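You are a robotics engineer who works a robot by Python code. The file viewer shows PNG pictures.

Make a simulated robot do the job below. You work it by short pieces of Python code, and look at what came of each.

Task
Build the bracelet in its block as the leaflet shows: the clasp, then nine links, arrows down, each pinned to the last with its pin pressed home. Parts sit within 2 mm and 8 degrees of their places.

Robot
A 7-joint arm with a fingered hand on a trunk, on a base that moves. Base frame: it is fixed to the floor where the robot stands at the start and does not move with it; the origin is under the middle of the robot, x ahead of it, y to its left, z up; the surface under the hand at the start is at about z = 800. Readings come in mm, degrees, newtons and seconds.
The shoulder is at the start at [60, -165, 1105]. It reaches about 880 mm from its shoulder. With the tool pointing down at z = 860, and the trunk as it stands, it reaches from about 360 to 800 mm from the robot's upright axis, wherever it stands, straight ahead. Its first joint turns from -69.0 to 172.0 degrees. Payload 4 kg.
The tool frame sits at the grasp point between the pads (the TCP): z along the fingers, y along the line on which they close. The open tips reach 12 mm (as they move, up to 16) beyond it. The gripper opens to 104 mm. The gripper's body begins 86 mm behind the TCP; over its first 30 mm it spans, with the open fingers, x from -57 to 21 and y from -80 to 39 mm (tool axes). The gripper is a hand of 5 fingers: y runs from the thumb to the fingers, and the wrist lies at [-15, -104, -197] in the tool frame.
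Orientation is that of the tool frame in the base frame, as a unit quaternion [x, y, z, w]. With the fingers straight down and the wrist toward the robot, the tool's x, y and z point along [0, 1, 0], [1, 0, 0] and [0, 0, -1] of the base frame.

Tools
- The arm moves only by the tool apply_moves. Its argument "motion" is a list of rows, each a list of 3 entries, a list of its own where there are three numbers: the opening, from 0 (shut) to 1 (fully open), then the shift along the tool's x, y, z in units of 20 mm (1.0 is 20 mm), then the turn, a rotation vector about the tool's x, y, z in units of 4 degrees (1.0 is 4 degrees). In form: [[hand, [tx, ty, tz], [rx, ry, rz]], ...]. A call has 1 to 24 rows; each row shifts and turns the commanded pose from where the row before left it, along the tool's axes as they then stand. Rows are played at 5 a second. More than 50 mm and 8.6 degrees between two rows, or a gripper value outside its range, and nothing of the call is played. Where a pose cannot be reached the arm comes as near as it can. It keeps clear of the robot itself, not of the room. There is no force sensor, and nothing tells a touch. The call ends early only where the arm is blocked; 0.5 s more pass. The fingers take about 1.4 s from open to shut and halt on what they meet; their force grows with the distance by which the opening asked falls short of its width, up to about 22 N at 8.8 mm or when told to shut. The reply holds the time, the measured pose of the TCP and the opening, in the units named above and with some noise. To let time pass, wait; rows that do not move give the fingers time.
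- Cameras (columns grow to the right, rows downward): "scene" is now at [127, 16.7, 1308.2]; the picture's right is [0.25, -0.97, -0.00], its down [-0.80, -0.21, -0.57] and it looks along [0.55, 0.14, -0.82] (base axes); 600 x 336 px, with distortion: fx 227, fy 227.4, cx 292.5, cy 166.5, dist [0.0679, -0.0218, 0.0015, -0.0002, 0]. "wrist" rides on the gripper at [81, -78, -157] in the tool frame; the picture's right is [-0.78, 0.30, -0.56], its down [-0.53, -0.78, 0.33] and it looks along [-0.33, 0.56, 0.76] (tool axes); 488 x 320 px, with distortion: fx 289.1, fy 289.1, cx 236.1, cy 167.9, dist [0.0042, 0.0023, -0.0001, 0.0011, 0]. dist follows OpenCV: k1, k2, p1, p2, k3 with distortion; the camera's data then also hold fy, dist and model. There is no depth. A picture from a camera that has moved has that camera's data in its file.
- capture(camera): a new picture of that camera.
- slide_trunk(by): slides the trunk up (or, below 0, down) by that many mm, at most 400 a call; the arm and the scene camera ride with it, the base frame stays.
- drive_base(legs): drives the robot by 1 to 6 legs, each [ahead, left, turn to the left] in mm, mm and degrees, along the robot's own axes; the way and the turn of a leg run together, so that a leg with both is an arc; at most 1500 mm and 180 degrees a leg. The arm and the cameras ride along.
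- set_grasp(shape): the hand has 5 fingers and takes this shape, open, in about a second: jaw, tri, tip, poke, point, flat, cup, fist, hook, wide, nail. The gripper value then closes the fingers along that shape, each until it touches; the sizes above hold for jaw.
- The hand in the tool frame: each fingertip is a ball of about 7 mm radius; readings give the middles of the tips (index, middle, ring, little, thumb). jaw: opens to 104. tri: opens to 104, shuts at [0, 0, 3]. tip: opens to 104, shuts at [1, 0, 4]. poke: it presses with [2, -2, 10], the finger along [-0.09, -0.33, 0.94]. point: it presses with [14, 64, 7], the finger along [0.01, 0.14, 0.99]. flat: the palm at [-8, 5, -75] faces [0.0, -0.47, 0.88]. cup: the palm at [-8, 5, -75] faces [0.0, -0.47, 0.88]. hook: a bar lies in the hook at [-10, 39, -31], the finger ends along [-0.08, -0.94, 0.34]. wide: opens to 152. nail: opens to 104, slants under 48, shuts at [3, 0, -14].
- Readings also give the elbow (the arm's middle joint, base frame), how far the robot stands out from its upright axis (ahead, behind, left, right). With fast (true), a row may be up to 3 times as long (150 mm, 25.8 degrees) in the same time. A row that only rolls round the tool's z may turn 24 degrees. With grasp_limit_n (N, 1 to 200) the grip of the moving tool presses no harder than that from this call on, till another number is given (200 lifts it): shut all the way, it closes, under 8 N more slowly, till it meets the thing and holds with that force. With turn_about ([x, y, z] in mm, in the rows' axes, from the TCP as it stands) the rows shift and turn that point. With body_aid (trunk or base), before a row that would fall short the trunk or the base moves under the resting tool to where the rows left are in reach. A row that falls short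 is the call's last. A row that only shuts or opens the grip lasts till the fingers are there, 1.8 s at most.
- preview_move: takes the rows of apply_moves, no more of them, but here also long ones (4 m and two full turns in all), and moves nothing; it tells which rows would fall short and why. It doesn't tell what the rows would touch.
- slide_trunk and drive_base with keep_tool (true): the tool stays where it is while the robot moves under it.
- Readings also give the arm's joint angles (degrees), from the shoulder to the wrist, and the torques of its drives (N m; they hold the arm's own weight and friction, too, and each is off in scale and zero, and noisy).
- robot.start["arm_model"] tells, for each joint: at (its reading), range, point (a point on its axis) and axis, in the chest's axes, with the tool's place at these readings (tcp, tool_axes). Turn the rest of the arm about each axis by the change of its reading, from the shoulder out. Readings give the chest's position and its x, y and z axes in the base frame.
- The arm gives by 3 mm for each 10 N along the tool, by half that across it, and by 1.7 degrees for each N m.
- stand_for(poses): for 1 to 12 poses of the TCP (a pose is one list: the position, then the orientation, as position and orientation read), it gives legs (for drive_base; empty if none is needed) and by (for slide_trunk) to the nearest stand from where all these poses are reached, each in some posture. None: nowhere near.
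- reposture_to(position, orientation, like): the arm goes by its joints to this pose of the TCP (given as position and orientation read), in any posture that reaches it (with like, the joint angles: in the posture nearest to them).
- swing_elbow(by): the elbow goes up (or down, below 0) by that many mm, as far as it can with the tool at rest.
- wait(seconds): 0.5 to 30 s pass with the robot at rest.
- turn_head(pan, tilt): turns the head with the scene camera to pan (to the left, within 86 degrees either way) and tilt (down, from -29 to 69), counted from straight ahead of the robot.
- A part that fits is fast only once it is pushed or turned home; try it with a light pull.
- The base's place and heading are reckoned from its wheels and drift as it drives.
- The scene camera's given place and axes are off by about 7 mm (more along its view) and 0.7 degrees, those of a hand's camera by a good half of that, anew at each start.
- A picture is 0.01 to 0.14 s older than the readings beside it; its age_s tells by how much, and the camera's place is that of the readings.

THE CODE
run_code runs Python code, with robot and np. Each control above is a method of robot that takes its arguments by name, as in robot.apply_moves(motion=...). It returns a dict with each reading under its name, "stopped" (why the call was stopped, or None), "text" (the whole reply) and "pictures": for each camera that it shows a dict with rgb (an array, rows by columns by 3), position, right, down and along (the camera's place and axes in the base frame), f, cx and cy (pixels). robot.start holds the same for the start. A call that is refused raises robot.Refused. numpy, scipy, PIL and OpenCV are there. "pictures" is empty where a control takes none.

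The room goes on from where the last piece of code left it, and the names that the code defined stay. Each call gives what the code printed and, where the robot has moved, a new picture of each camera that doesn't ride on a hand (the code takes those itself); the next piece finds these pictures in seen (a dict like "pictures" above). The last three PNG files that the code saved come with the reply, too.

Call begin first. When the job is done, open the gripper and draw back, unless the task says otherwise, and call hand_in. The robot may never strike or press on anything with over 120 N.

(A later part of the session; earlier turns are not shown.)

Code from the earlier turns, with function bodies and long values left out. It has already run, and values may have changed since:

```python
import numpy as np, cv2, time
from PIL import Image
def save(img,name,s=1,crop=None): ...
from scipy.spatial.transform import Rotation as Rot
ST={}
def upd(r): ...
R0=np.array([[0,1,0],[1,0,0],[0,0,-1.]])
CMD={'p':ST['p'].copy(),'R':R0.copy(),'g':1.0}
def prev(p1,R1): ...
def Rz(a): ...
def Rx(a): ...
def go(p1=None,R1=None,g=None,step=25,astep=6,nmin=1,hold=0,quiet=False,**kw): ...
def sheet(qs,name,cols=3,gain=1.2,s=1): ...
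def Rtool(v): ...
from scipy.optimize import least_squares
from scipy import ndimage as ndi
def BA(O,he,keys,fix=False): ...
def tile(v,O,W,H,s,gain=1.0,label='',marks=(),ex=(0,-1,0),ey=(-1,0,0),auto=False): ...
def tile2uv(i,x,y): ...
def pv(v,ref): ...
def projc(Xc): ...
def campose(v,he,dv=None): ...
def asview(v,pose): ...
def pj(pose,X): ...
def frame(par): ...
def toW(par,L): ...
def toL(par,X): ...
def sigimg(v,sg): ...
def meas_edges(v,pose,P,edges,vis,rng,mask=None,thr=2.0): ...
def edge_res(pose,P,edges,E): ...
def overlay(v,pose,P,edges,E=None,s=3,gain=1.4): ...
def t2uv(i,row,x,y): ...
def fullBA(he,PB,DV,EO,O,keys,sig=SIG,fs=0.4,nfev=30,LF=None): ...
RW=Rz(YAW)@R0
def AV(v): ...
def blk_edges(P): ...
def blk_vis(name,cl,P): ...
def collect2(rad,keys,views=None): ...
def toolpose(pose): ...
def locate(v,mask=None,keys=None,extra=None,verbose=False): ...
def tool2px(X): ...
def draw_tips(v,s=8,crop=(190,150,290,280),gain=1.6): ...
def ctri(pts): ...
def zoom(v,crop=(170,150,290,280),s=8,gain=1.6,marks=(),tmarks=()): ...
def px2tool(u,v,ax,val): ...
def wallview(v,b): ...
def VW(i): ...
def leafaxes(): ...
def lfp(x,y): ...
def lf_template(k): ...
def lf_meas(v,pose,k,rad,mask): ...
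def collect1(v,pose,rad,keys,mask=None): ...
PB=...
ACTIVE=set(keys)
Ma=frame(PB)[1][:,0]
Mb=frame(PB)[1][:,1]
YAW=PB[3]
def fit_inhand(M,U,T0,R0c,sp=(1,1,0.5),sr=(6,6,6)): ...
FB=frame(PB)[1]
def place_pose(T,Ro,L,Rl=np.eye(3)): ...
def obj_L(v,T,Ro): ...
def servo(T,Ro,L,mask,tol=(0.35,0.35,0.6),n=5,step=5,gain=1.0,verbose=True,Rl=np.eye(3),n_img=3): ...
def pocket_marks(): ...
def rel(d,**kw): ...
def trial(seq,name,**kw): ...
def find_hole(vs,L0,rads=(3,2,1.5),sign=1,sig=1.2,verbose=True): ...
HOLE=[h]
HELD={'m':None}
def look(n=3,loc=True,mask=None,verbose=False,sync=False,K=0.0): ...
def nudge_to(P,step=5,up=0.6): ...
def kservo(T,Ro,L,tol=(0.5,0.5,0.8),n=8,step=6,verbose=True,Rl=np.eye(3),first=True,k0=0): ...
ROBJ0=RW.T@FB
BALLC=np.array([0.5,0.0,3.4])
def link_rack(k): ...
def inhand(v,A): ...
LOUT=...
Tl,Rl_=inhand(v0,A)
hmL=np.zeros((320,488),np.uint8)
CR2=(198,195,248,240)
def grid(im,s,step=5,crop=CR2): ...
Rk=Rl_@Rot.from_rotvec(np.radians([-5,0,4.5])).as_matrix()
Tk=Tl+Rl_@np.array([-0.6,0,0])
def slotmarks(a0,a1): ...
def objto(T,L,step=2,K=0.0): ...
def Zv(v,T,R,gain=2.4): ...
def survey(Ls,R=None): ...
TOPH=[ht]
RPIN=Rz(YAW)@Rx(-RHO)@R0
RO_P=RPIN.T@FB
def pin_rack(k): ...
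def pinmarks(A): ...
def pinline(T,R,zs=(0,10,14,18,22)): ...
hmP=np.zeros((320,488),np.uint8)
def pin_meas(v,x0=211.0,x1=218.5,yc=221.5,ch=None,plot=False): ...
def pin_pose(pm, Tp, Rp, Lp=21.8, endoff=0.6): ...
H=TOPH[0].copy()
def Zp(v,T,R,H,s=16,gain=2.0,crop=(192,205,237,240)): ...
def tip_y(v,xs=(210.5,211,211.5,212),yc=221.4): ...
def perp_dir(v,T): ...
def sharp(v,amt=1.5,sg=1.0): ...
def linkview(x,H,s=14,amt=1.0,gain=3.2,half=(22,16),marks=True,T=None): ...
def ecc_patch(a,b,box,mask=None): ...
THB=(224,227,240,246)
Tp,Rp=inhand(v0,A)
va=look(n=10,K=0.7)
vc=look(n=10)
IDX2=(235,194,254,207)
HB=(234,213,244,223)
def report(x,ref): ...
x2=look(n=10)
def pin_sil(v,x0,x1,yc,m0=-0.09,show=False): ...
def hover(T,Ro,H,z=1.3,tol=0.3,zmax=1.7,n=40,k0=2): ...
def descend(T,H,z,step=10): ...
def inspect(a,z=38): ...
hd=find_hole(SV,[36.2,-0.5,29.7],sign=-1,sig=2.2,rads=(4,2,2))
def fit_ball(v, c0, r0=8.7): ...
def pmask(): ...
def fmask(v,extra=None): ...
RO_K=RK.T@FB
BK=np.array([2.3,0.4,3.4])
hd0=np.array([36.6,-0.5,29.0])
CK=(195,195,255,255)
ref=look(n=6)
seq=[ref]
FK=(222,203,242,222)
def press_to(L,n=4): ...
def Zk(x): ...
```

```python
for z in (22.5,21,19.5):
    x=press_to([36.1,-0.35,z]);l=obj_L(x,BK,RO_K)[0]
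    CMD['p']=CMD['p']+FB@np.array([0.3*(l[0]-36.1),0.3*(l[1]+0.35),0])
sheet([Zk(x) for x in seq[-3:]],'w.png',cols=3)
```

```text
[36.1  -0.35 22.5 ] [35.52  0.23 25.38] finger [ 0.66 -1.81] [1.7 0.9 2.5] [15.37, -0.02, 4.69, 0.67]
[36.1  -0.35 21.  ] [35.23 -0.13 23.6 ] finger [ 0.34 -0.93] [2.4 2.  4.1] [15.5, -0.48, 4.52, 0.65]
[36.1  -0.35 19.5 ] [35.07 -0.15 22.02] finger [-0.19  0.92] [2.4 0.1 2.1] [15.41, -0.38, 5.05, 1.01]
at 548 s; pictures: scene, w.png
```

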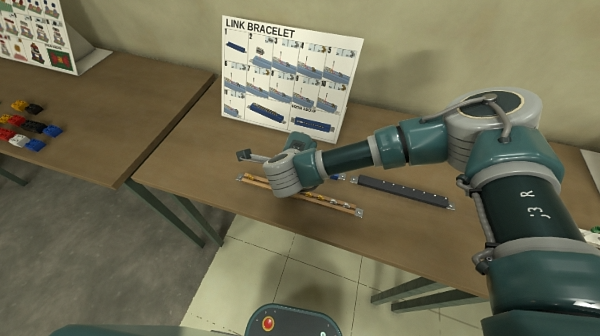

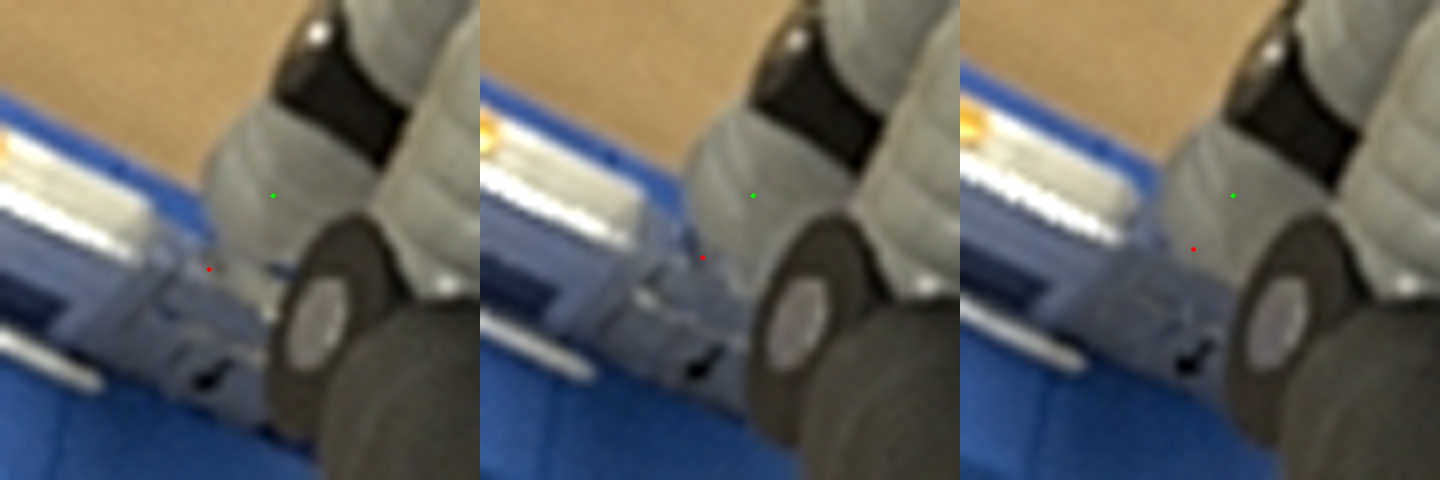

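```python
for z in (18,16.8,15.6):
    x=press_to([36.1,-0.35,z]);l=obj_L(x,BK,RO_K)[0]
    CMD['p']=CMD['p']+FB@np.array([0.3*(l[0]-36.1),0.3*(l[1]+0.35),0])
    if l[2]-z>4.2: break
go(toW(PB,[36.1,-0.35,30])-ref['Rt']@BK,step=3,quiet=True);rel([15,0,6],step=8);x=look(n=8,K=0.7)
save(zoom(sharp(x,1),crop=(170,185,250,255),s=12,gain=2.2,marks=[toW(PB,H),toW(PB,H+[0,0,1])]),'w.png')
```

```text
[36.1  -0.35 18.  ] [35.08 -0.56 20.5 ] finger [ 0.39 -0.65] [2.4 0.1 2.1] [15.39, -0.48, 4.97, 1.14]
[36.1  -0.35 16.8 ] [35.63 -0.71 19.63] finger [-0.05  0.58] [2.4 0.1 2.1] [15.08, 0.28, 4.4, 0.94]
[36.1  -0.35 15.6 ] [35.87 -0.2  19.36] finger [-0.52  1.73] [2.4 0.1 2.1] [14.82, 0.37, 4.08, 0.86]
at 555 s; pictures: scene, w.png
```

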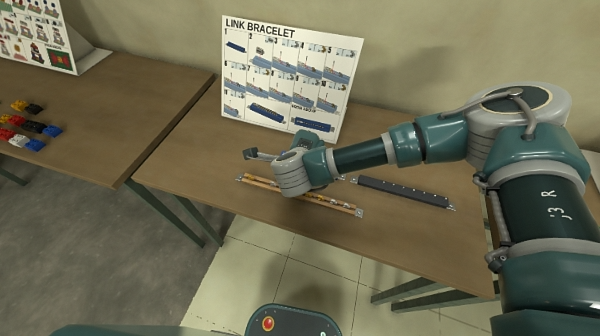

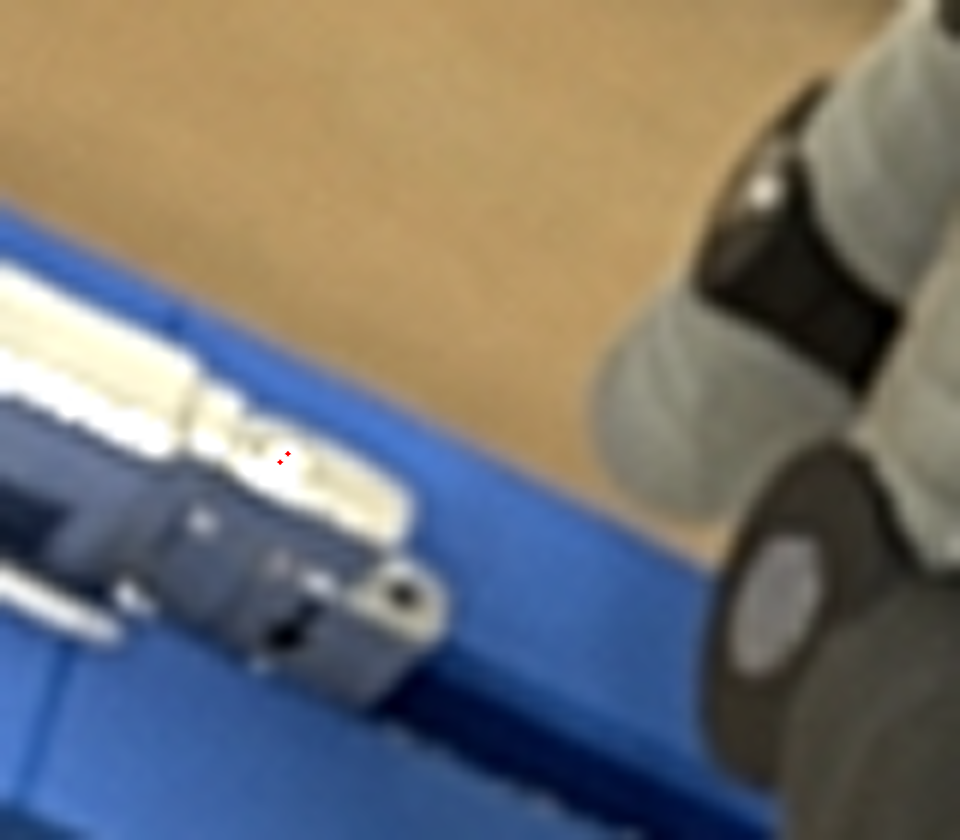

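```python
go(toW(PB,[100,-20,65]),RW,quiet=True)
r=upd(robot.set_grasp(shape='tip'));CMD['g']=1.0;go(g=0.16,hold=2,quiet=True)
SV=inspect(36)
hg=find_hole(SV,[48.2,0,7.75]);HOLE[1]=hg
R=Rz(YAW+15)@Rx(-38)@R0;P_=toW(PB,[95,-25,40]);t=prev(P_,R);print(t[:100])
if 'every' in t:
    go(P_+[0,0,10],R,quiet=True);go(P_,R,quiet=True);x=look(n=10,K=0.7,verbose=True)
    save(linkview(x,H,s=18,half=(24,20),gain=1.8),'w2.png')
sheet([tile(asview(v,v['pose']),toW(PB,[38,0,13.9]),36,24,18,ex=Ma,ey=-Mb,auto=True,marks=[toW(PB,H),toW(PB,H+[0,0,1])]) for v in SV],'w.png',cols=2)
```

```text
hole [48.05 -0.25  7.65] [0.03, 0.09, 0.25, 0.19]
every row is in reach
fingertips at the last pose, as now bent (base frame): [[425.0, 138.0, 859.0],
L [ 94.78 -26.19  40.87] sd [0.05 0.05 0.07] dv [-0.06 -0.04  0.18 -0.76  0.53  0.57] n 239 11 res 0.15
at 568 s; pictures: scene, w2.png, w.png
```

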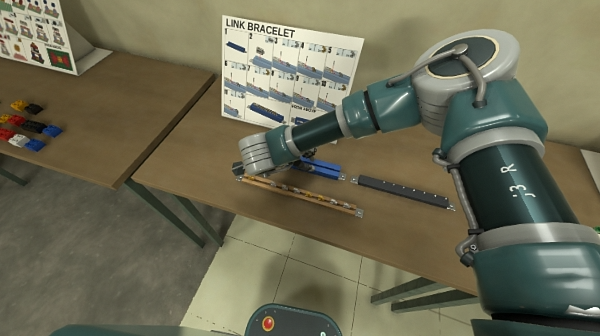

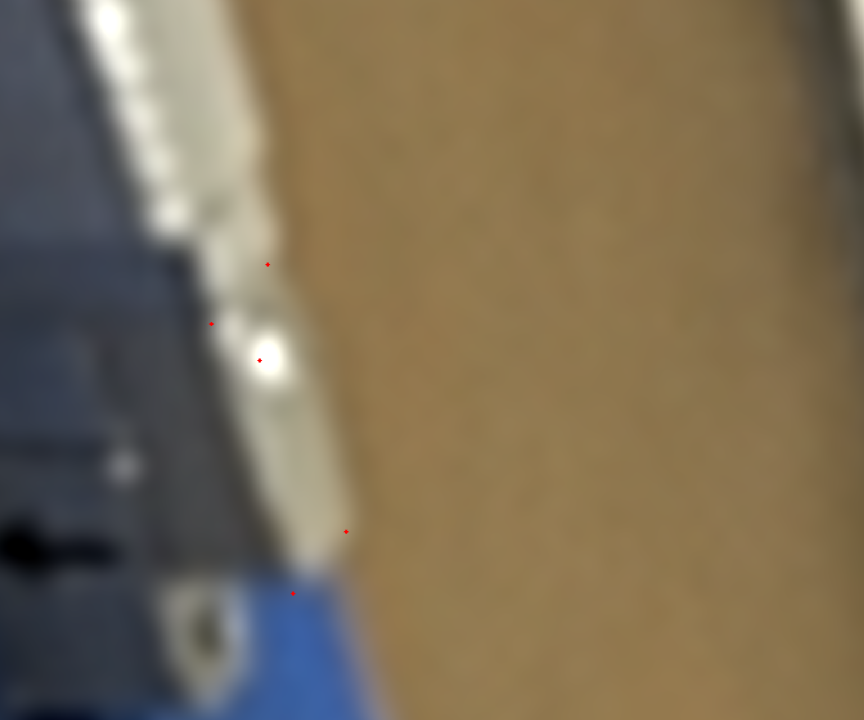

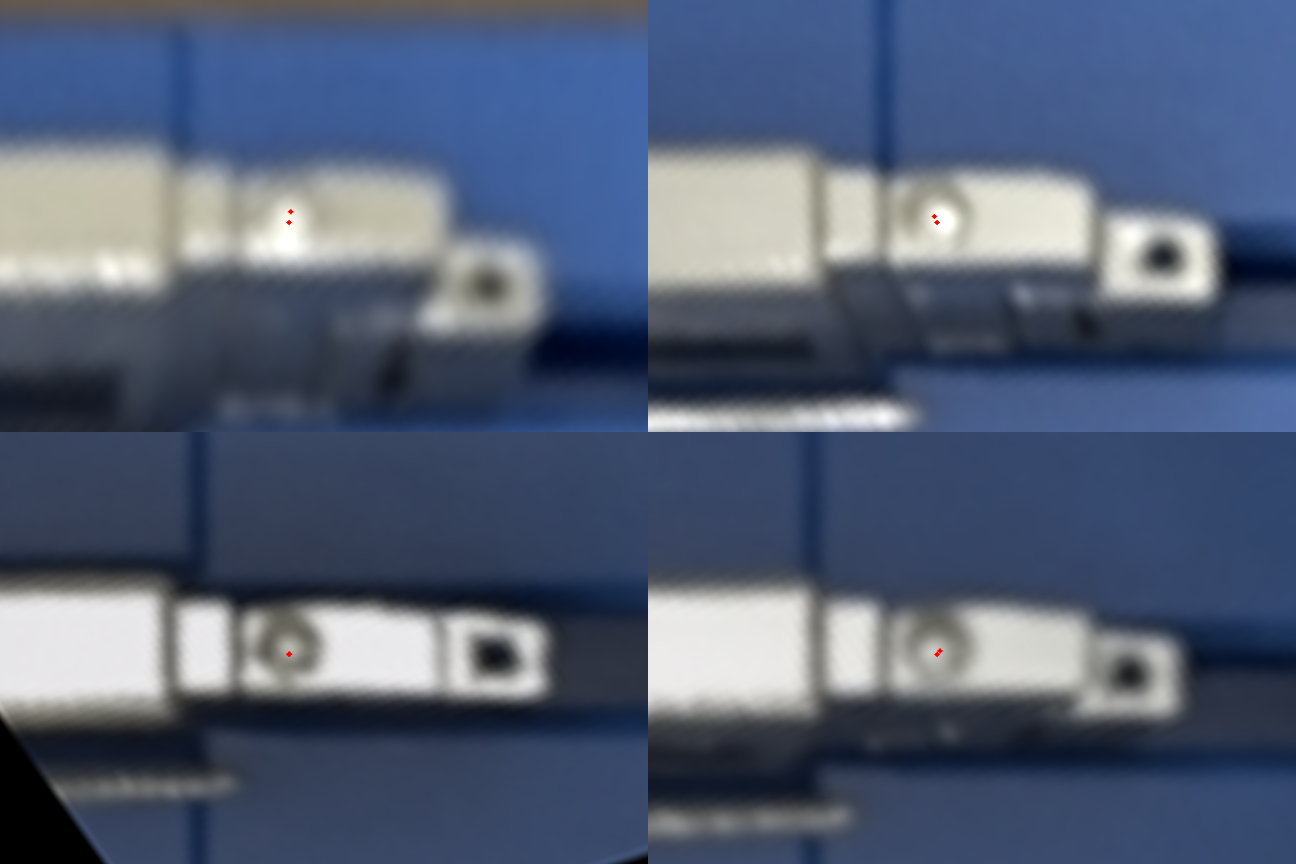

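```python
def pick_link(k,force=6):
    global Tl,Rl_,vl0,vl
    A=link_rack(k);ACTIVE.discard(('top',k));ACTIVE.discard(('tng',k));HELD['m']=None
    if toL(PB,CMD['p'])[2]<50: rel([0,0,50-toL(PB,CMD['p'])[2]],step=10)
    go(toW(PB,A+[6,0,45]),RW,g=0.16,quiet=True)
    v=kservo(BALLC,ROBJ0,A+[6,0,13],tol=(1.0,1.0,1.5),n=3,step=10)
    v=kservo(BALLC,ROBJ0,A+[6,0,-3.3],tol=(0.7,0.45,0.6),k0=1,n=14,first=False)
    vl0=look(n=5);Tl,Rl_=inhand(vl0,A)
    go(g=0.0,hold=2,grasp_limit_n=force,quiet=True);HELD['m']=hmL
    rel([0,0,8],step=2.5);rel([0,0,32],step=10)
def show_link(a):
    global vl
    P_,R_=place_pose(Tl,Rl_,[a,0,47]);go(P_,R_,step=20,quiet=True)
    P_,R_=place_pose(Tl,Rl_,[a,-3,28]);go(P_,R_,step=10,quiet=True);vl=look(n=10,K=0.7);print(vl['tips'][[0,4]].ravel(),vl['w'])
    sheet([zoom(sharp(x,1),crop=CR2,s=15,gain=g_,tmarks=Tl+LOUT@Rl_.T) for x,g_ in ((vl0,2),(vl,2.2))],'w.png',cols=2)
go(toW(PB,[95,-25,60]),RW,quiet=True)
pick_link(0);show_link(68)
```

```text
servo [[2.86, 1.49, -0.35], [-0.62, 0.14, 0.29]] rot [ 0.1 -0.3  0.1] sd [0.17 0.12 0.22]
 servo [[-0.78, -0.26, -1.15], [-0.43, 0.05, 0.0]] rot [ 0.2 -0.3  0.1] sd [0.18 0.14 0.22]
[ 0.7  8.3  4.2 -0.5 -6.9  2.9] 0.2
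at 585 s; pictures: scene, w.png
```

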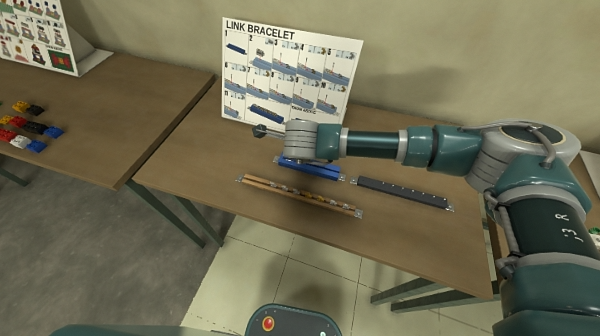

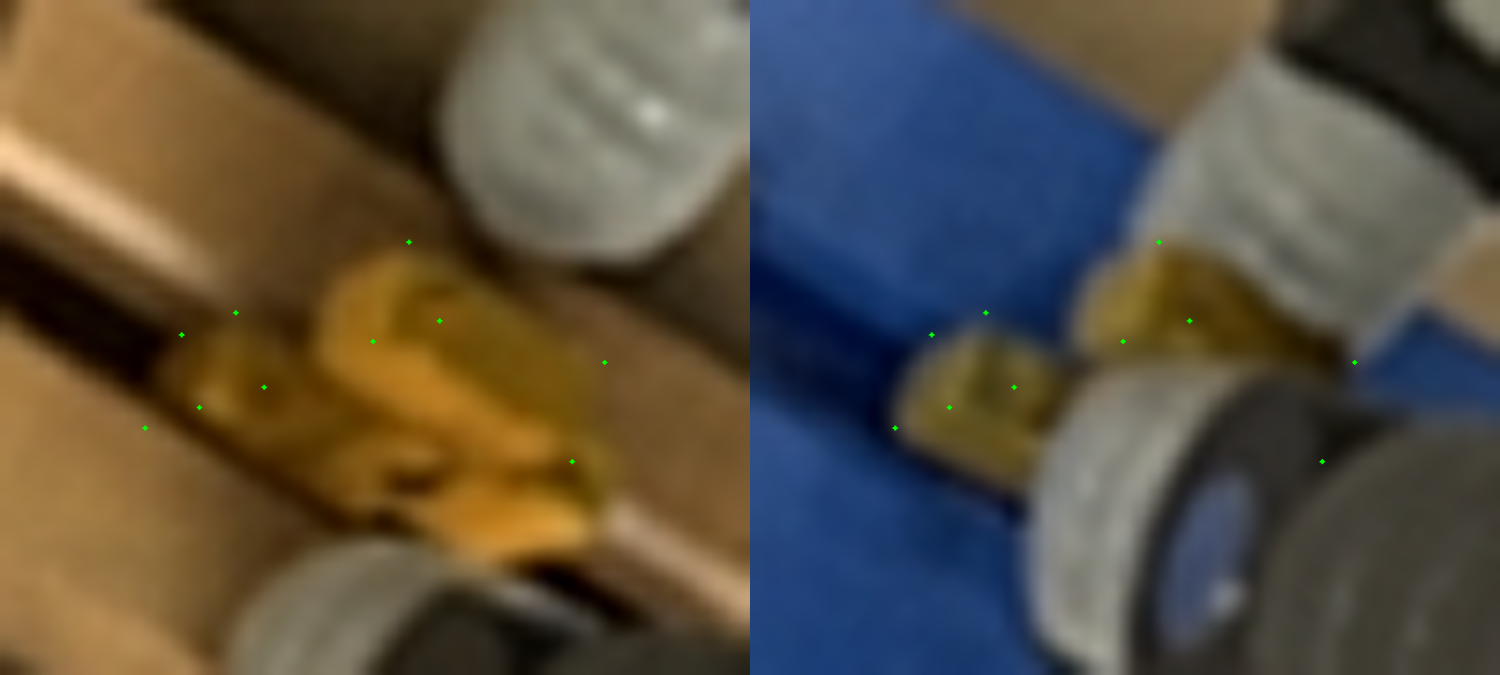

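```python
def place_link(Hh,rot,shift,push=0.7):
    global Tk,Rk,SV
    a=Hh[0];b=-0.15
    Rk=Rl_@Rot.from_rotvec(np.radians(rot)).as_matrix();Tk=Tl+Rl_@np.array(shift,float)
    v=kservo(Tk,Rk,[a+11,b,24],tol=(1.2,0.5,1),n=8);ims=[Zv(v,Tk,Rk)]
    for L in ([a+10.5,b,18],[a+8,b,13.8],[a+4.3,b,13.7],[a+1.3,b,13.7],[a-push,b,13.6]):
        v=objto(Tk,L,K=0.2 if L[0]>a+2 else 0);l=obj_L(v,Tk,Rk)[0];print(l.round(2),end=' ');ims.append(Zv(v,Tk,Rk))
        if l[2]-L[2]>1.8: print('held back');sheet(ims,'w2.png',cols=3);return False
    if l[0]>a-0.2:
        v=objto(Tk,[a-push-0.6,b,13.6]);print(obj_L(v,Tk,Rk)[0].round(2))
    sheet(ims,'w2.png',cols=3)
    go(g=0.16,hold=2,quiet=True);HELD['m']=None
    rel([0,0,22],step=5)
    return True
def check_link(Hh):
    global SV
    a=Hh[0];SV=inspect(a)
    ht=find_hole(SV,[a,Hh[1],13.9]);hg=find_hole(SV,[a+12,0,7.7])
    sheet([tile(asview(v,v['pose']),toW(PB,[a,0,13.9]),40,20,18,ex=Ma,ey=-Mb,auto=True,marks=[toW(PB,[Hh[0],Hh[1],13.9])]) for v in SV],'w.png',cols=2)
    print('offset to previous tongue',(ht-Hh).round(2));return ht,hg
if place_link(HOLE[1],[-3.5,0,4.5],[0.1,0.6,0]): ht,hg=check_link(HOLE[1])
```

```text
servo [[0.45, -0.0, 0.26]] rot [ 0.2 -0.3  0.1] sd [0.05 0.05 0.1 ]
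[59.44 -0.63 16.93] [56.28  0.49 13.49] [53.12  0.1  14.2 ] [48.71  0.37 14.15] [47.68  0.11 13.89] hole [47.85 -0.18 13.98] [0.01, 0.12, 0.24, 0.2]
hole [59.82 -0.17  7.53] [0.23, 0.36, 0.18, 0.04]
offset to previous tongue [-0.2   0.07  6.33]
at 603 s; pictures: scene, w2.png, w.png
```

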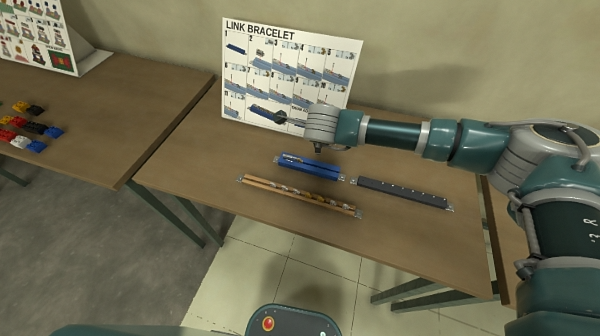

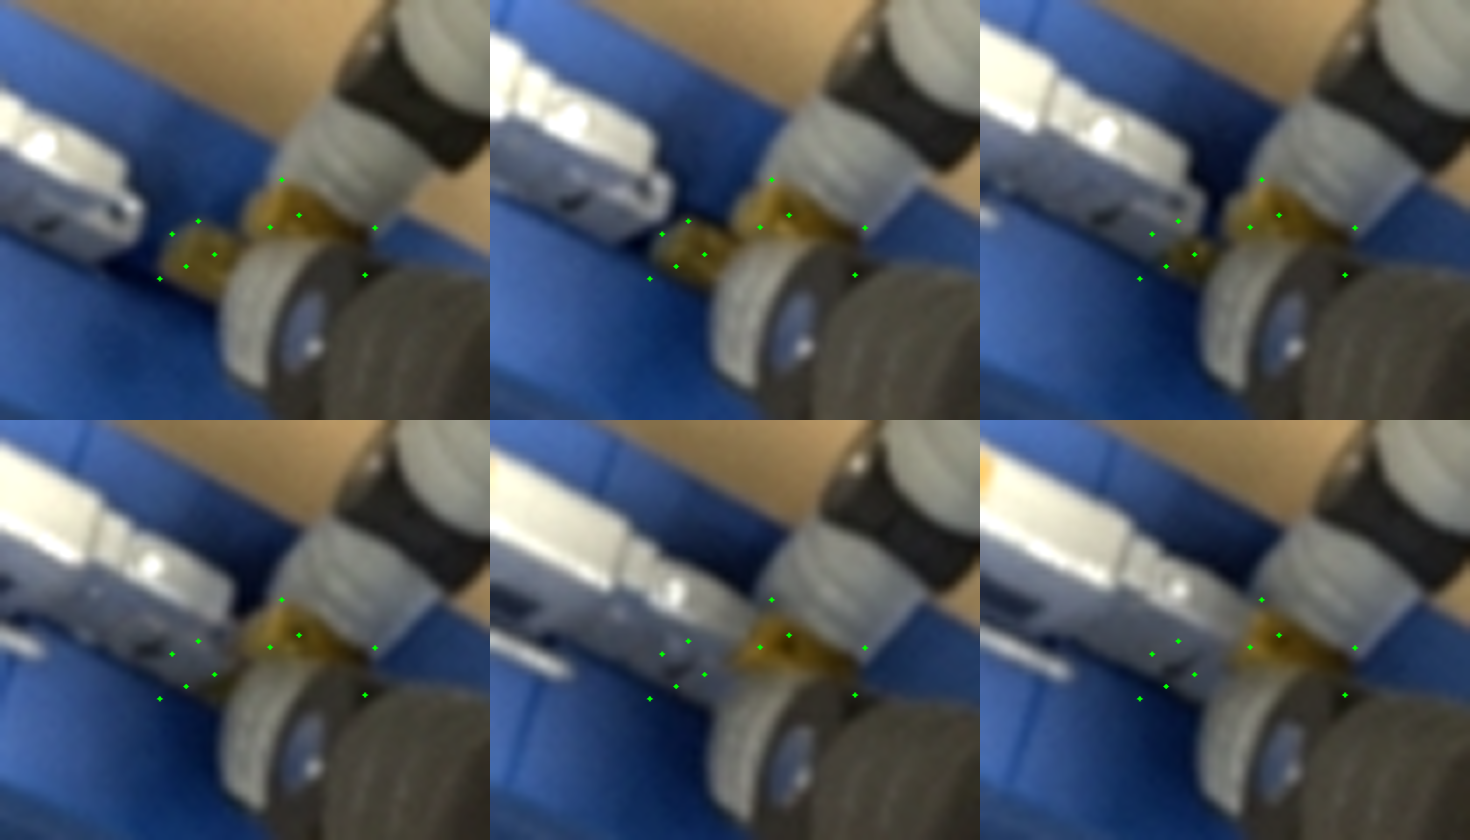

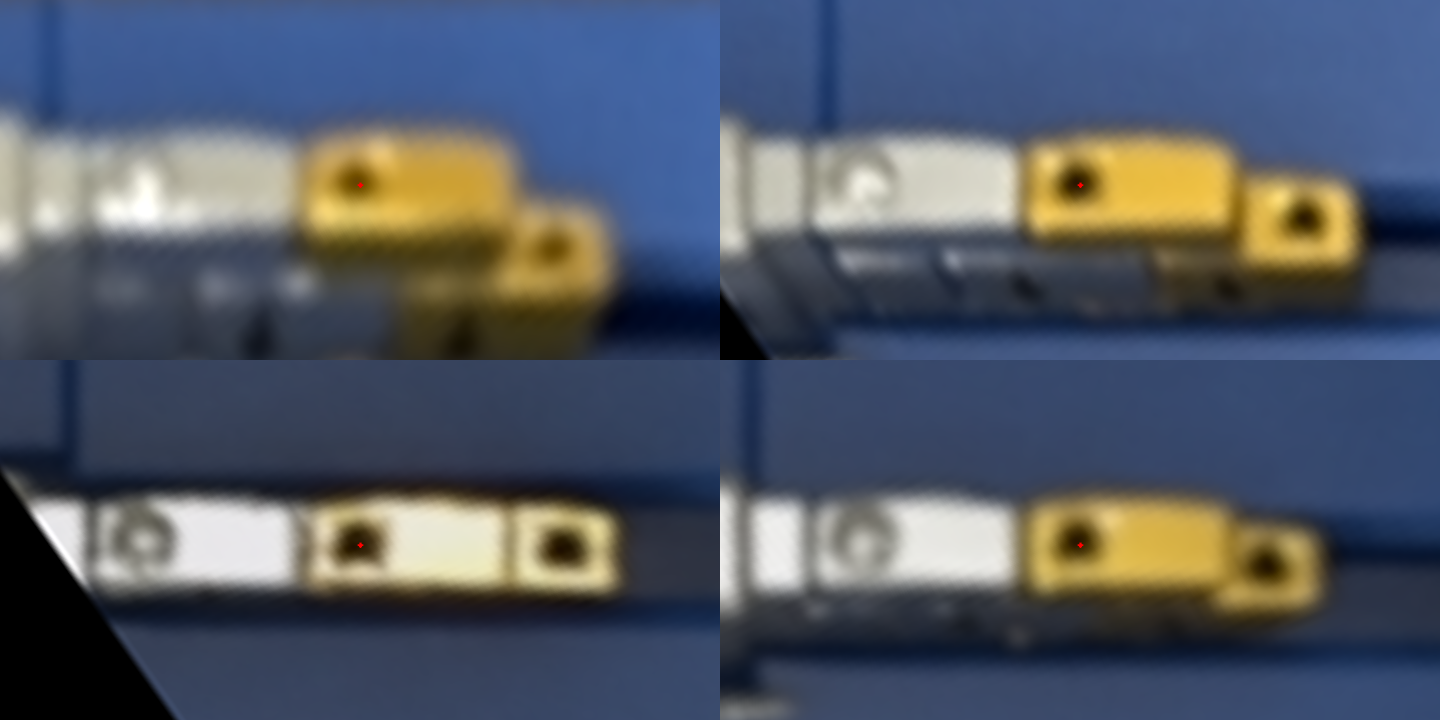

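```python
TOPH.append(ht);HOLE.append(hg)
def pin_end(v,xg,yc,m0=-0.09):
    a=v['rgb'].astype(np.float32);im=a[...,2]-a[...,0];x=np.arange(xg-5,xg+4.6,0.1)
    def line(o): return ndi.map_coordinates(im,[yc+m0*(x-xg)+o,x],order=3)
    on=np.mean([line(o) for o in(-0.6,0,0.6)],0);bg=np.mean([line(o) for o in(-3.5,3.5)],0)
    pr=on/np.polyval(np.polyfit(x[:75],bg[:75],1),x);lo=pr[:15].mean();hi=pr[-20:].mean()
    i=np.where(pr>(lo+hi)/2)[0];return x[i[i<len(x)-15].max()]
print([round(pin_end(a,212,220.4),2) for a in (va,vc,x2)])
BALLP=np.array([0.6,1.4,3.8])
def pick_pin(k,depth=4.6):
    global Tp,Rp,vp0,vp1,vp2
    A=pin_rack(k);ACTIVE.discard(('pin',k));HELD['m']=None
    if toL(PB,CMD['p'])[2]<45: rel([0,0,45-toL(PB,CMD['p'])[2]],step=10)
    go(toW(PB,A+[0,0,42]),RPIN,g=0.10,quiet=True)
    v=kservo(BALLP,RO_P,A+[0,0,12],tol=(0.8,0.8,1.5),n=3,step=10)
    v=kservo(BALLP,RO_P,A+[0,0,-depth],tol=(0.3,0.45,0.6),k0=1,n=25,first=False)
    vp0=look(n=6);Tp,Rp=inhand(vp0,A)
    go(g=0.0,hold=2,grasp_limit_n=2,quiet=True);HELD['m']=hmP;vp1=look(n=4)
    for dz in (3,3,4): rel([0,0,dz],step=1.5)
    vp2=look(n=4);rel([0,0,22],step=8)
def show_pin(a0=150):
    global VM
    Ttip=Tp+Rp@np.array([0,0,-21.2])
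    P_,R_=place_pose(Ttip,Rp,[a0+20,-17,28]);go(P_,R_,step=20,quiet=True)
    P_,R_=place_pose(Ttip,Rp,[a0,-19,8]);go(P_,R_,step=10,quiet=True);VM=[look(n=8,K=0.7)]
    rel([-4,2,-1],step=8);VM.append(look(n=8))
    CT=(203,205,248,235)
    sheet([zoom(sharp(x,1),crop=CT,s=16,gain=2.8,tmarks=pinline(Tp,Rp,(0,21.2))) for x in [vp0,vp1]+VM],'w.png',cols=2)
    u=tool2px(Ttip);print('nominal tip',u.round(2),'head',tool2px(Tp).round(2),VM[-1]['tips'][[0,4]].ravel())
    out=[]
    for x in VM:
        y=pin_sil(x,u[0]+1.8,u[0]+4.3,u[1],m0=-0.05)[0];y=pin_sil(x,u[0]+1.8,u[0]+4.3,y,m0=-0.05)[0]
        out.append((pin_end(x,u[0]+0.4,y+0.1,-0.05)-0.4,y))
    print('tip x, y 3px in',np.round(out,2));return np.mean(out,0)
pick_pin(2);pm=show_pin()
```

```text
[np.float64(212.1), np.float64(212.0), np.float64(212.1)]
 servo [[-0.05, -1.03, 3.3], [-0.1, 0.5, -0.31]] rot [ 0.4 -0.2  0. ] sd [0.05 0.08 0.14]
 servo [[1.18, 0.57, -0.0], [0.26, 0.07, -0.6]] rot [ 0.3 -0.2  0. ] sd [0.05 0.09 0.13]
nominal tip [212.29 218.32] head [236.59 218.86] [ 2.5  7.1  3.7  0.3 -7.1  2.1]
tip x, y 3px in [[209.69 220.35]
 [209.49 220.31]]
at 623 s; pictures: scene, w.png
```

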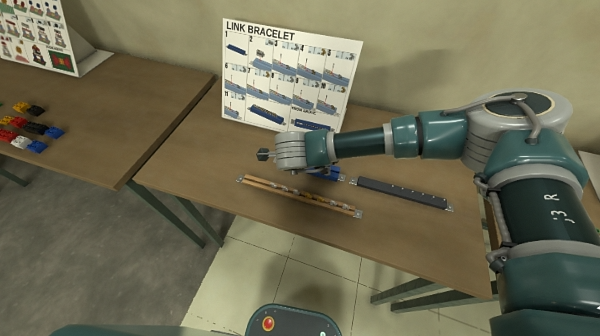

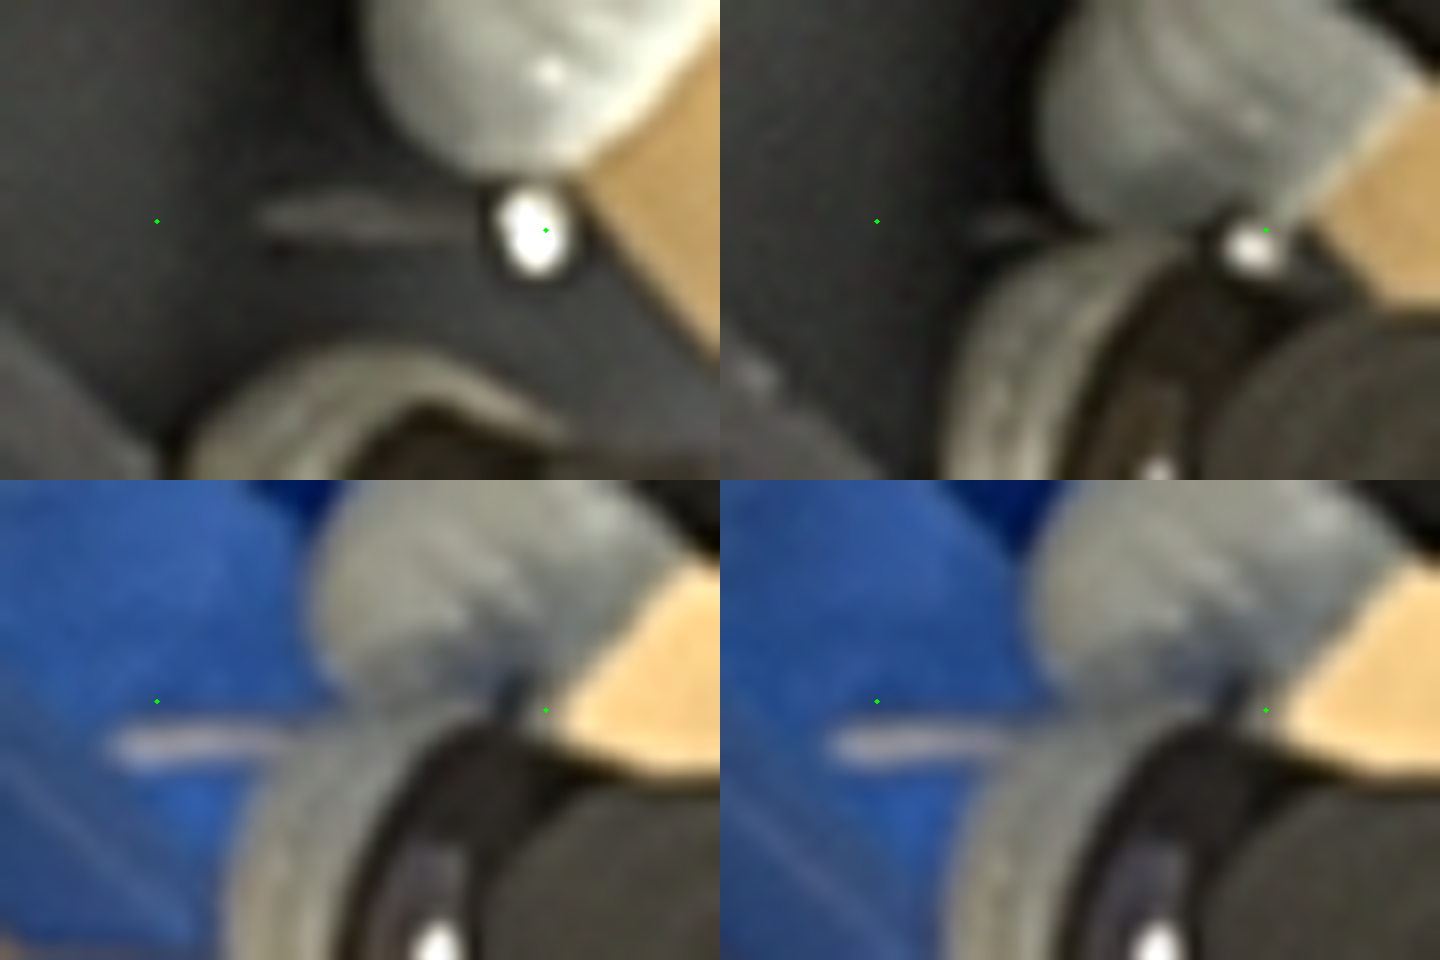

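```python
LP=21.5
def pin_fit(pm,hshift=None,tipz=None,verbose=True):
    u0=tool2px(Tp+Rp@np.array([0,0,-21.2]));xs=u0[0]+3.05
    def geo(x):
        hd=Tp+Rp@x[:3];R=Rp@Rot.from_rotvec(np.radians([x[3],x[4],0])).as_matrix();return hd,R,hd-R[:,2]*LP
    def res(x):
        hd,R,T=geo(x);u=tool2px([T,hd]);sl=(u[1,1]-u[0,1])/(u[1,0]-u[0,0]);pin=Rp.T@(hd-R[:,2]*4.6-Tp)
        r=[(u[0,0]-pm[0])/0.2,(u[0,1]+sl*(xs-u[0,0])-pm[1])/0.12,pin[0]/0.5,pin[1]/0.9,(pin[2]+4.6)/0.45,(x[3]+6)/3,x[4]/4]
        if hshift is not None: r+=list((u[1]-tool2px(Tp)-hshift)/[0.35,0.6])
        if tipz is not None: r.append(((T-tipz[0])@tipz[1])/0.12)
        return np.array(r)
    s=least_squares(res,np.zeros(5));hd,R,T=geo(s.x);C=np.linalg.inv(s.jac.T@s.jac)
    J=np.array([(Rp.T@(geo(s.x+1e-4*e)[2]-T))/1e-4 for e in np.eye(5)]).T
    if verbose: print(' fit head',s.x[:3].round(2),'tilt',s.x[3:].round(1),'tip',(Rp.T@(T-Tp)).round(2),'sd',np.sqrt(np.diag(J@C@J.T)).round(2),'chi',s.fun.round(1))
    return T,R
def tipmeas(x,xg,yg):
    xs=tool2px(Tp+Rp@np.array([0,0,-21.2]))[0]+3.05
    x0=min(max(xg+1.5,xs-1.25),215.0)
    y=pin_sil(x,x0,x0+2.5,yg,m0=-0.07)[0];y=pin_sil(x,x0,x0+2.5,y+0.09,m0=-0.07)[0]
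    return np.array([pin_end(x,xg+0.4,y+0.07*(x0+1.25-xg),-0.07)-0.4,y-0.07*(xs-x0-1.25)])
def touch(Tt,Rt_,pm,a0=150,zlo=-2.2):
    global TQ
    TL=np.array([a0,-14,0.])
    kservo(Tt,Rt_,TL+[0,0,5],tol=(1.5,1.2,0.8),n=4,step=8,verbose=False)
    x=objto(Tt,TL+[0,0,3.2],K=0.3);x=look(n=8);m0=tipmeas(x,*pm);TQ=[x];log=[(obj_L(x,Tt,Rt_)[0][2],*m0)];z=2.0;hit_=None
    while z>zlo:
        go(toW(PB,TL+[0,0,z])-x['Rt']@Tt,step=2,quiet=True);x=look(n=8,K=0.15);m=tipmeas(x,*m0);zz=obj_L(x,Tt,Rt_)[0][2];log.append((zz,*m));TQ.append(x)
        if m[0]-m0[0]>0.55 or abs(m[1]-m0[1])>0.9 or m[0]-m0[0]<-0.6: hit_=(x,m,zz);break
        z-=0.45
    x=objto(Tt,TL+[0,0,3.5]);x=look(n=8);m1=tipmeas(x,*m0);TQ.append(x);log.append((obj_L(x,Tt,Rt_)[0][2],*m1))
    x=objto(Tt,TL+[0,-3,6.5]);x=look(n=8);m2=tipmeas(x,*m0);TQ.append(x);log.append((obj_L(x,Tt,Rt_)[0][2],*m2))
    print(np.round(log,2).tolist())
    sheet([zoom(sharp(a,1),crop=(203,205,248,235),s=11,gain=2.8,tmarks=[Tt]) for a in ([TQ[0]]+TQ[-5:])],'w.png',cols=3)
    if hit_ is None: return None,(m1+m2)/2
    xc,mc,zc=hit_;up=xc['Rt'].T@np.array([0,0,1.]);k=(tool2px(Tt+up)-tool2px(Tt))[0]
    dz=-zc-(mc[0]-m1[0]-0.1)/k;print('true tip is',round(dz,2),'mm above the model')
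    return (Tt+up*dz,up),(m1+m2)/2
pm=np.mean([tipmeas(x,*pm) for x in VM],0);print(pm)
hs=np.array([-0.45,0.3])
Tt,Rt_=pin_fit(pm,hs)
tz,pm2=touch(Tt,Rt_,pm)
if tz: Tt,Rt_=pin_fit(pm2,hs,tz)
```

```text
[209.43901887 220.41632581]
 fit head [ 0.1  -0.16 -0.36] tilt [-7.2  4. ] tip [ -1.4   -2.86 -21.64] sd [0.42 0.26 0.33] chi [ 0.3 -0.  -0.4 -0.8 -0.7 -0.4  1.   0.  -0.1]
[[3.36, 209.44, 220.69], [1.86, 209.44, 220.55], [1.9, 209.34, 220.49], [1.31, 209.34, 220.49], [1.34, 209.44, 220.45], [0.1, 209.54, 220.47], [-0.27, 209.94, 219.25], [3.09, 209.54, 220.43], [5.72, 209.34, 220.55]]
true tip is 0.02 mm above the model
 fit head [ 0.08 -0.17 -0.35] tilt [-7.4  3.9] tip [ -1.39  -2.93 -21.62] sd [0.28 0.2  0.14] chi [ 0.3 -0.  -0.5 -0.8 -0.7 -0.5  1.   0.  -0.1 -0. ]
at 635 s; pictures: scene, w.png
```

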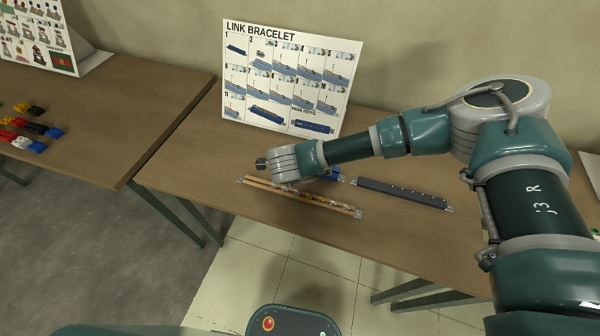

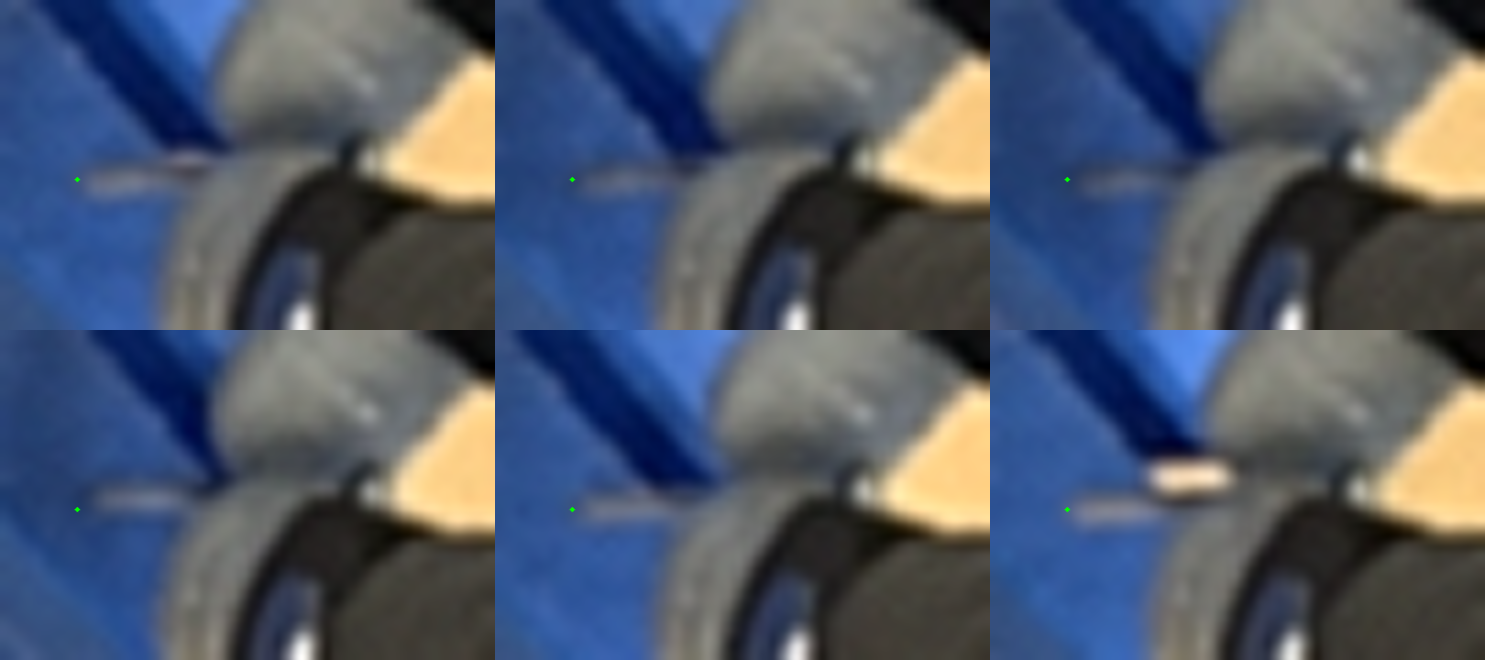

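```python
H=TOPH[1].copy();H[2]=13.9
rel([0,0,18],step=8)
kservo(Tt,Rt_,H+[0,0,6],tol=(.7,.7,1),n=4,step=12)
vh=hover(Tt,Rt_,H)
import inspect as _insp
```

```text
servo [[0.89, 1.24, -0.14], [0.16, -0.44, -0.97]] rot [ 0.2 -0.  -0.1] sd [0.09 0.06 0.1 ]
 hover 20 [[-0.11, 0.83, 1.31], [0.1, 0.56, 1.8], [-0.1, 0.22, 1.57]] mean [-0.19 -0.1   1.43] sd [0.85 0.63 0.68]
at 666 s; pictures: scene
```

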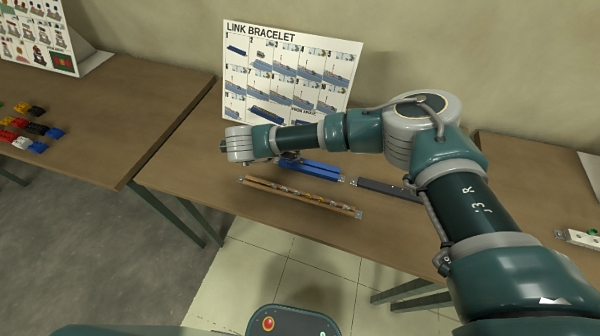

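```python
Image.fromarray(Zp(vh,Tt,Rt_,H)).save('w.png')
```

```text
at 666 s; pictures: w.png
```

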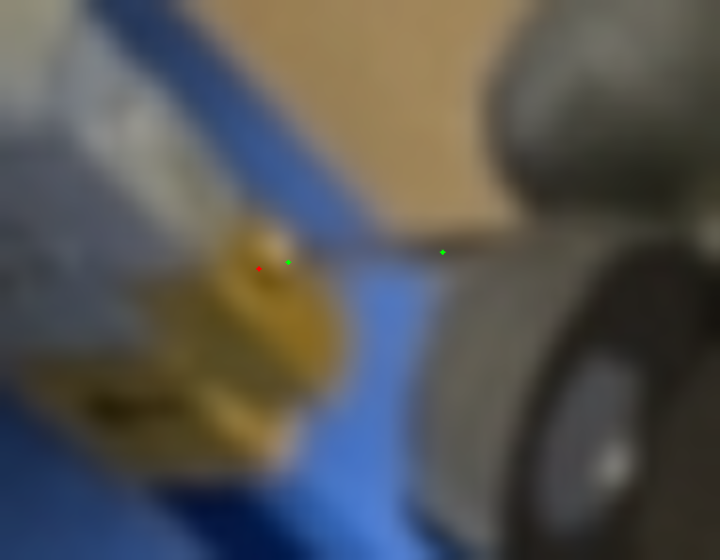

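```python
def ins_step(z):
    v=descend(Tt,H,z);INS.append(v)
    hd=ecc_patch(vh,v,HB);ix=ecc_patch(vh,v,IDX2);th=ecc_patch(vh,v,THB)
    print(z,(obj_L(v,Tt,Rt_)[0]-H).round(2),'head',hd.round(2),'idx',ix.round(2),'thb',th.round(2))
    return np.nanmax(np.abs(np.r_[hd,ix,th]))
INS=[vh]
for z in (-1.8,-3.8):
    m=ins_step(z)
    if m>0.5: break
sheet([Zp(x,Tt,Rt_,H,s=12,crop=(198,205,248,240)) for x in INS],'w.png',cols=3)
```

```text
-1.8 [ 0.38  0.13 -1.26] head [-0.02 -0.02] idx [-0.05  0.  ] thb [0.02 0.05]
-3.8 [-0.25 -0.19 -3.14] head [-0.06 -0.04] idx [-0.02  0.03] thb [0.04 0.  ]
at 668 s; pictures: scene, w.png
```

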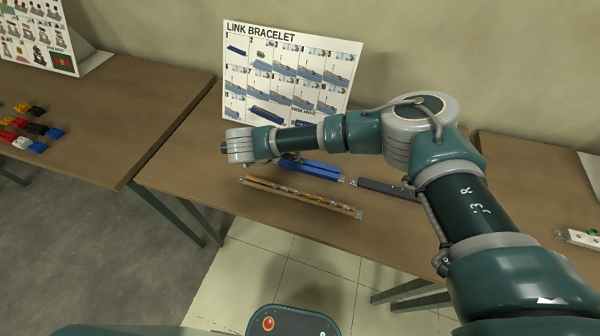

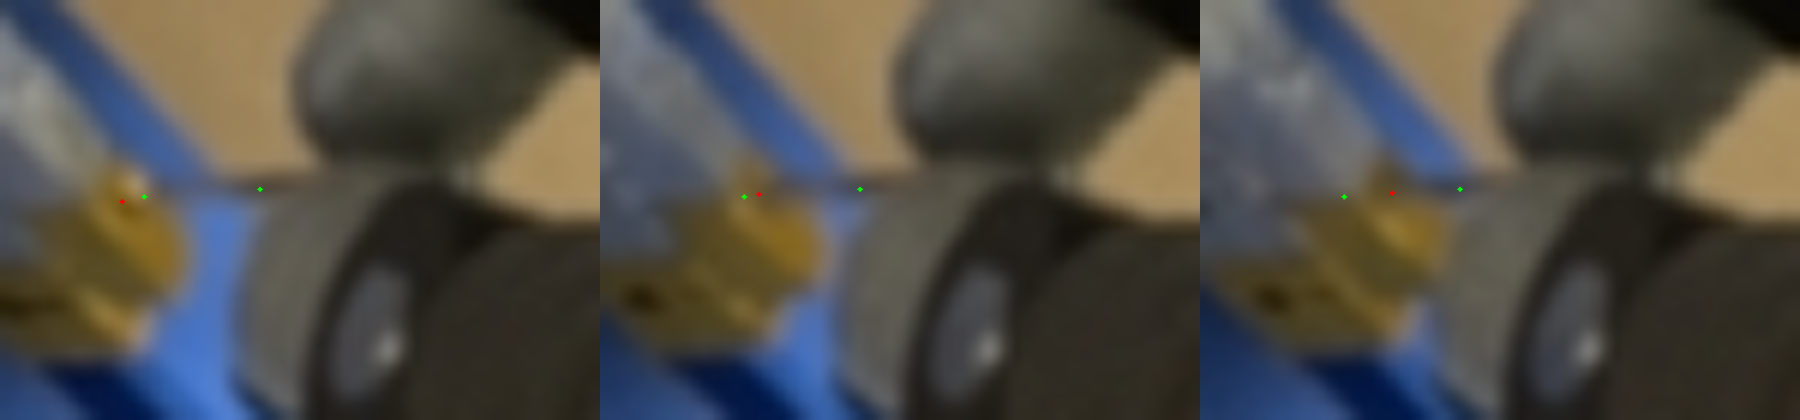

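```python
for z in (-5.6,-6.8):
    m=ins_step(z)
    if m>0.4: break
sheet([Zp(x,Tt,Rt_,H,s=12,crop=(198,205,248,240)) for x in INS[-3:]],'w.png',cols=3)
```

```text
-5.6 [-0.28  0.78 -4.84] head [-0.05 -0.04] idx [-0.04  0.03] thb [ 0.08 -0.08]
-6.8 [-0.38 -0.33 -6.27] head [ 0.14 -0.02] idx [-0.02  0.02] thb [ 0.18 -0.08]
at 670 s; pictures: scene, w.png
```

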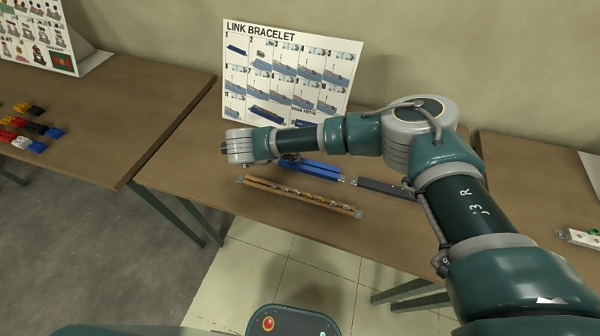

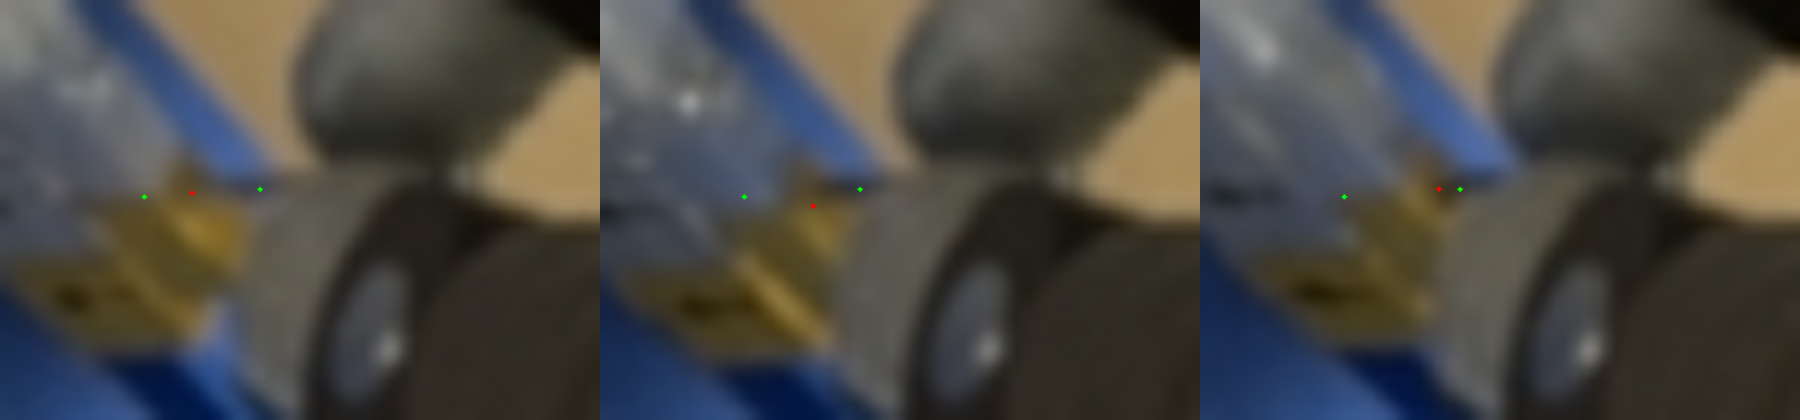

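```python
def release_pin():
    global SV,hd
    go(g=0.10,hold=2,quiet=True);HELD['m']=None
    rel([0,0,24],step=5)
    SV=inspect(H[0],z=50)
    hd=find_hole(SV,[H[0],H[1],28.7],sign=-1,sig=2.2,rads=(4,2,2))
    sheet([tile(asview(v,v['pose']),toW(PB,[H[0],0,20]),40,26,18,ex=Ma,ey=-Mb,auto=True,marks=[toW(PB,H),toW(PB,[H[0],H[1],28.7])]) for v in SV],'w.png',cols=2)
release_pin()
```

```text
hole [47.36 -1.01 29.3 ] [0.1, 0.19, 0.16]
at 680 s; pictures: scene, w.png
```

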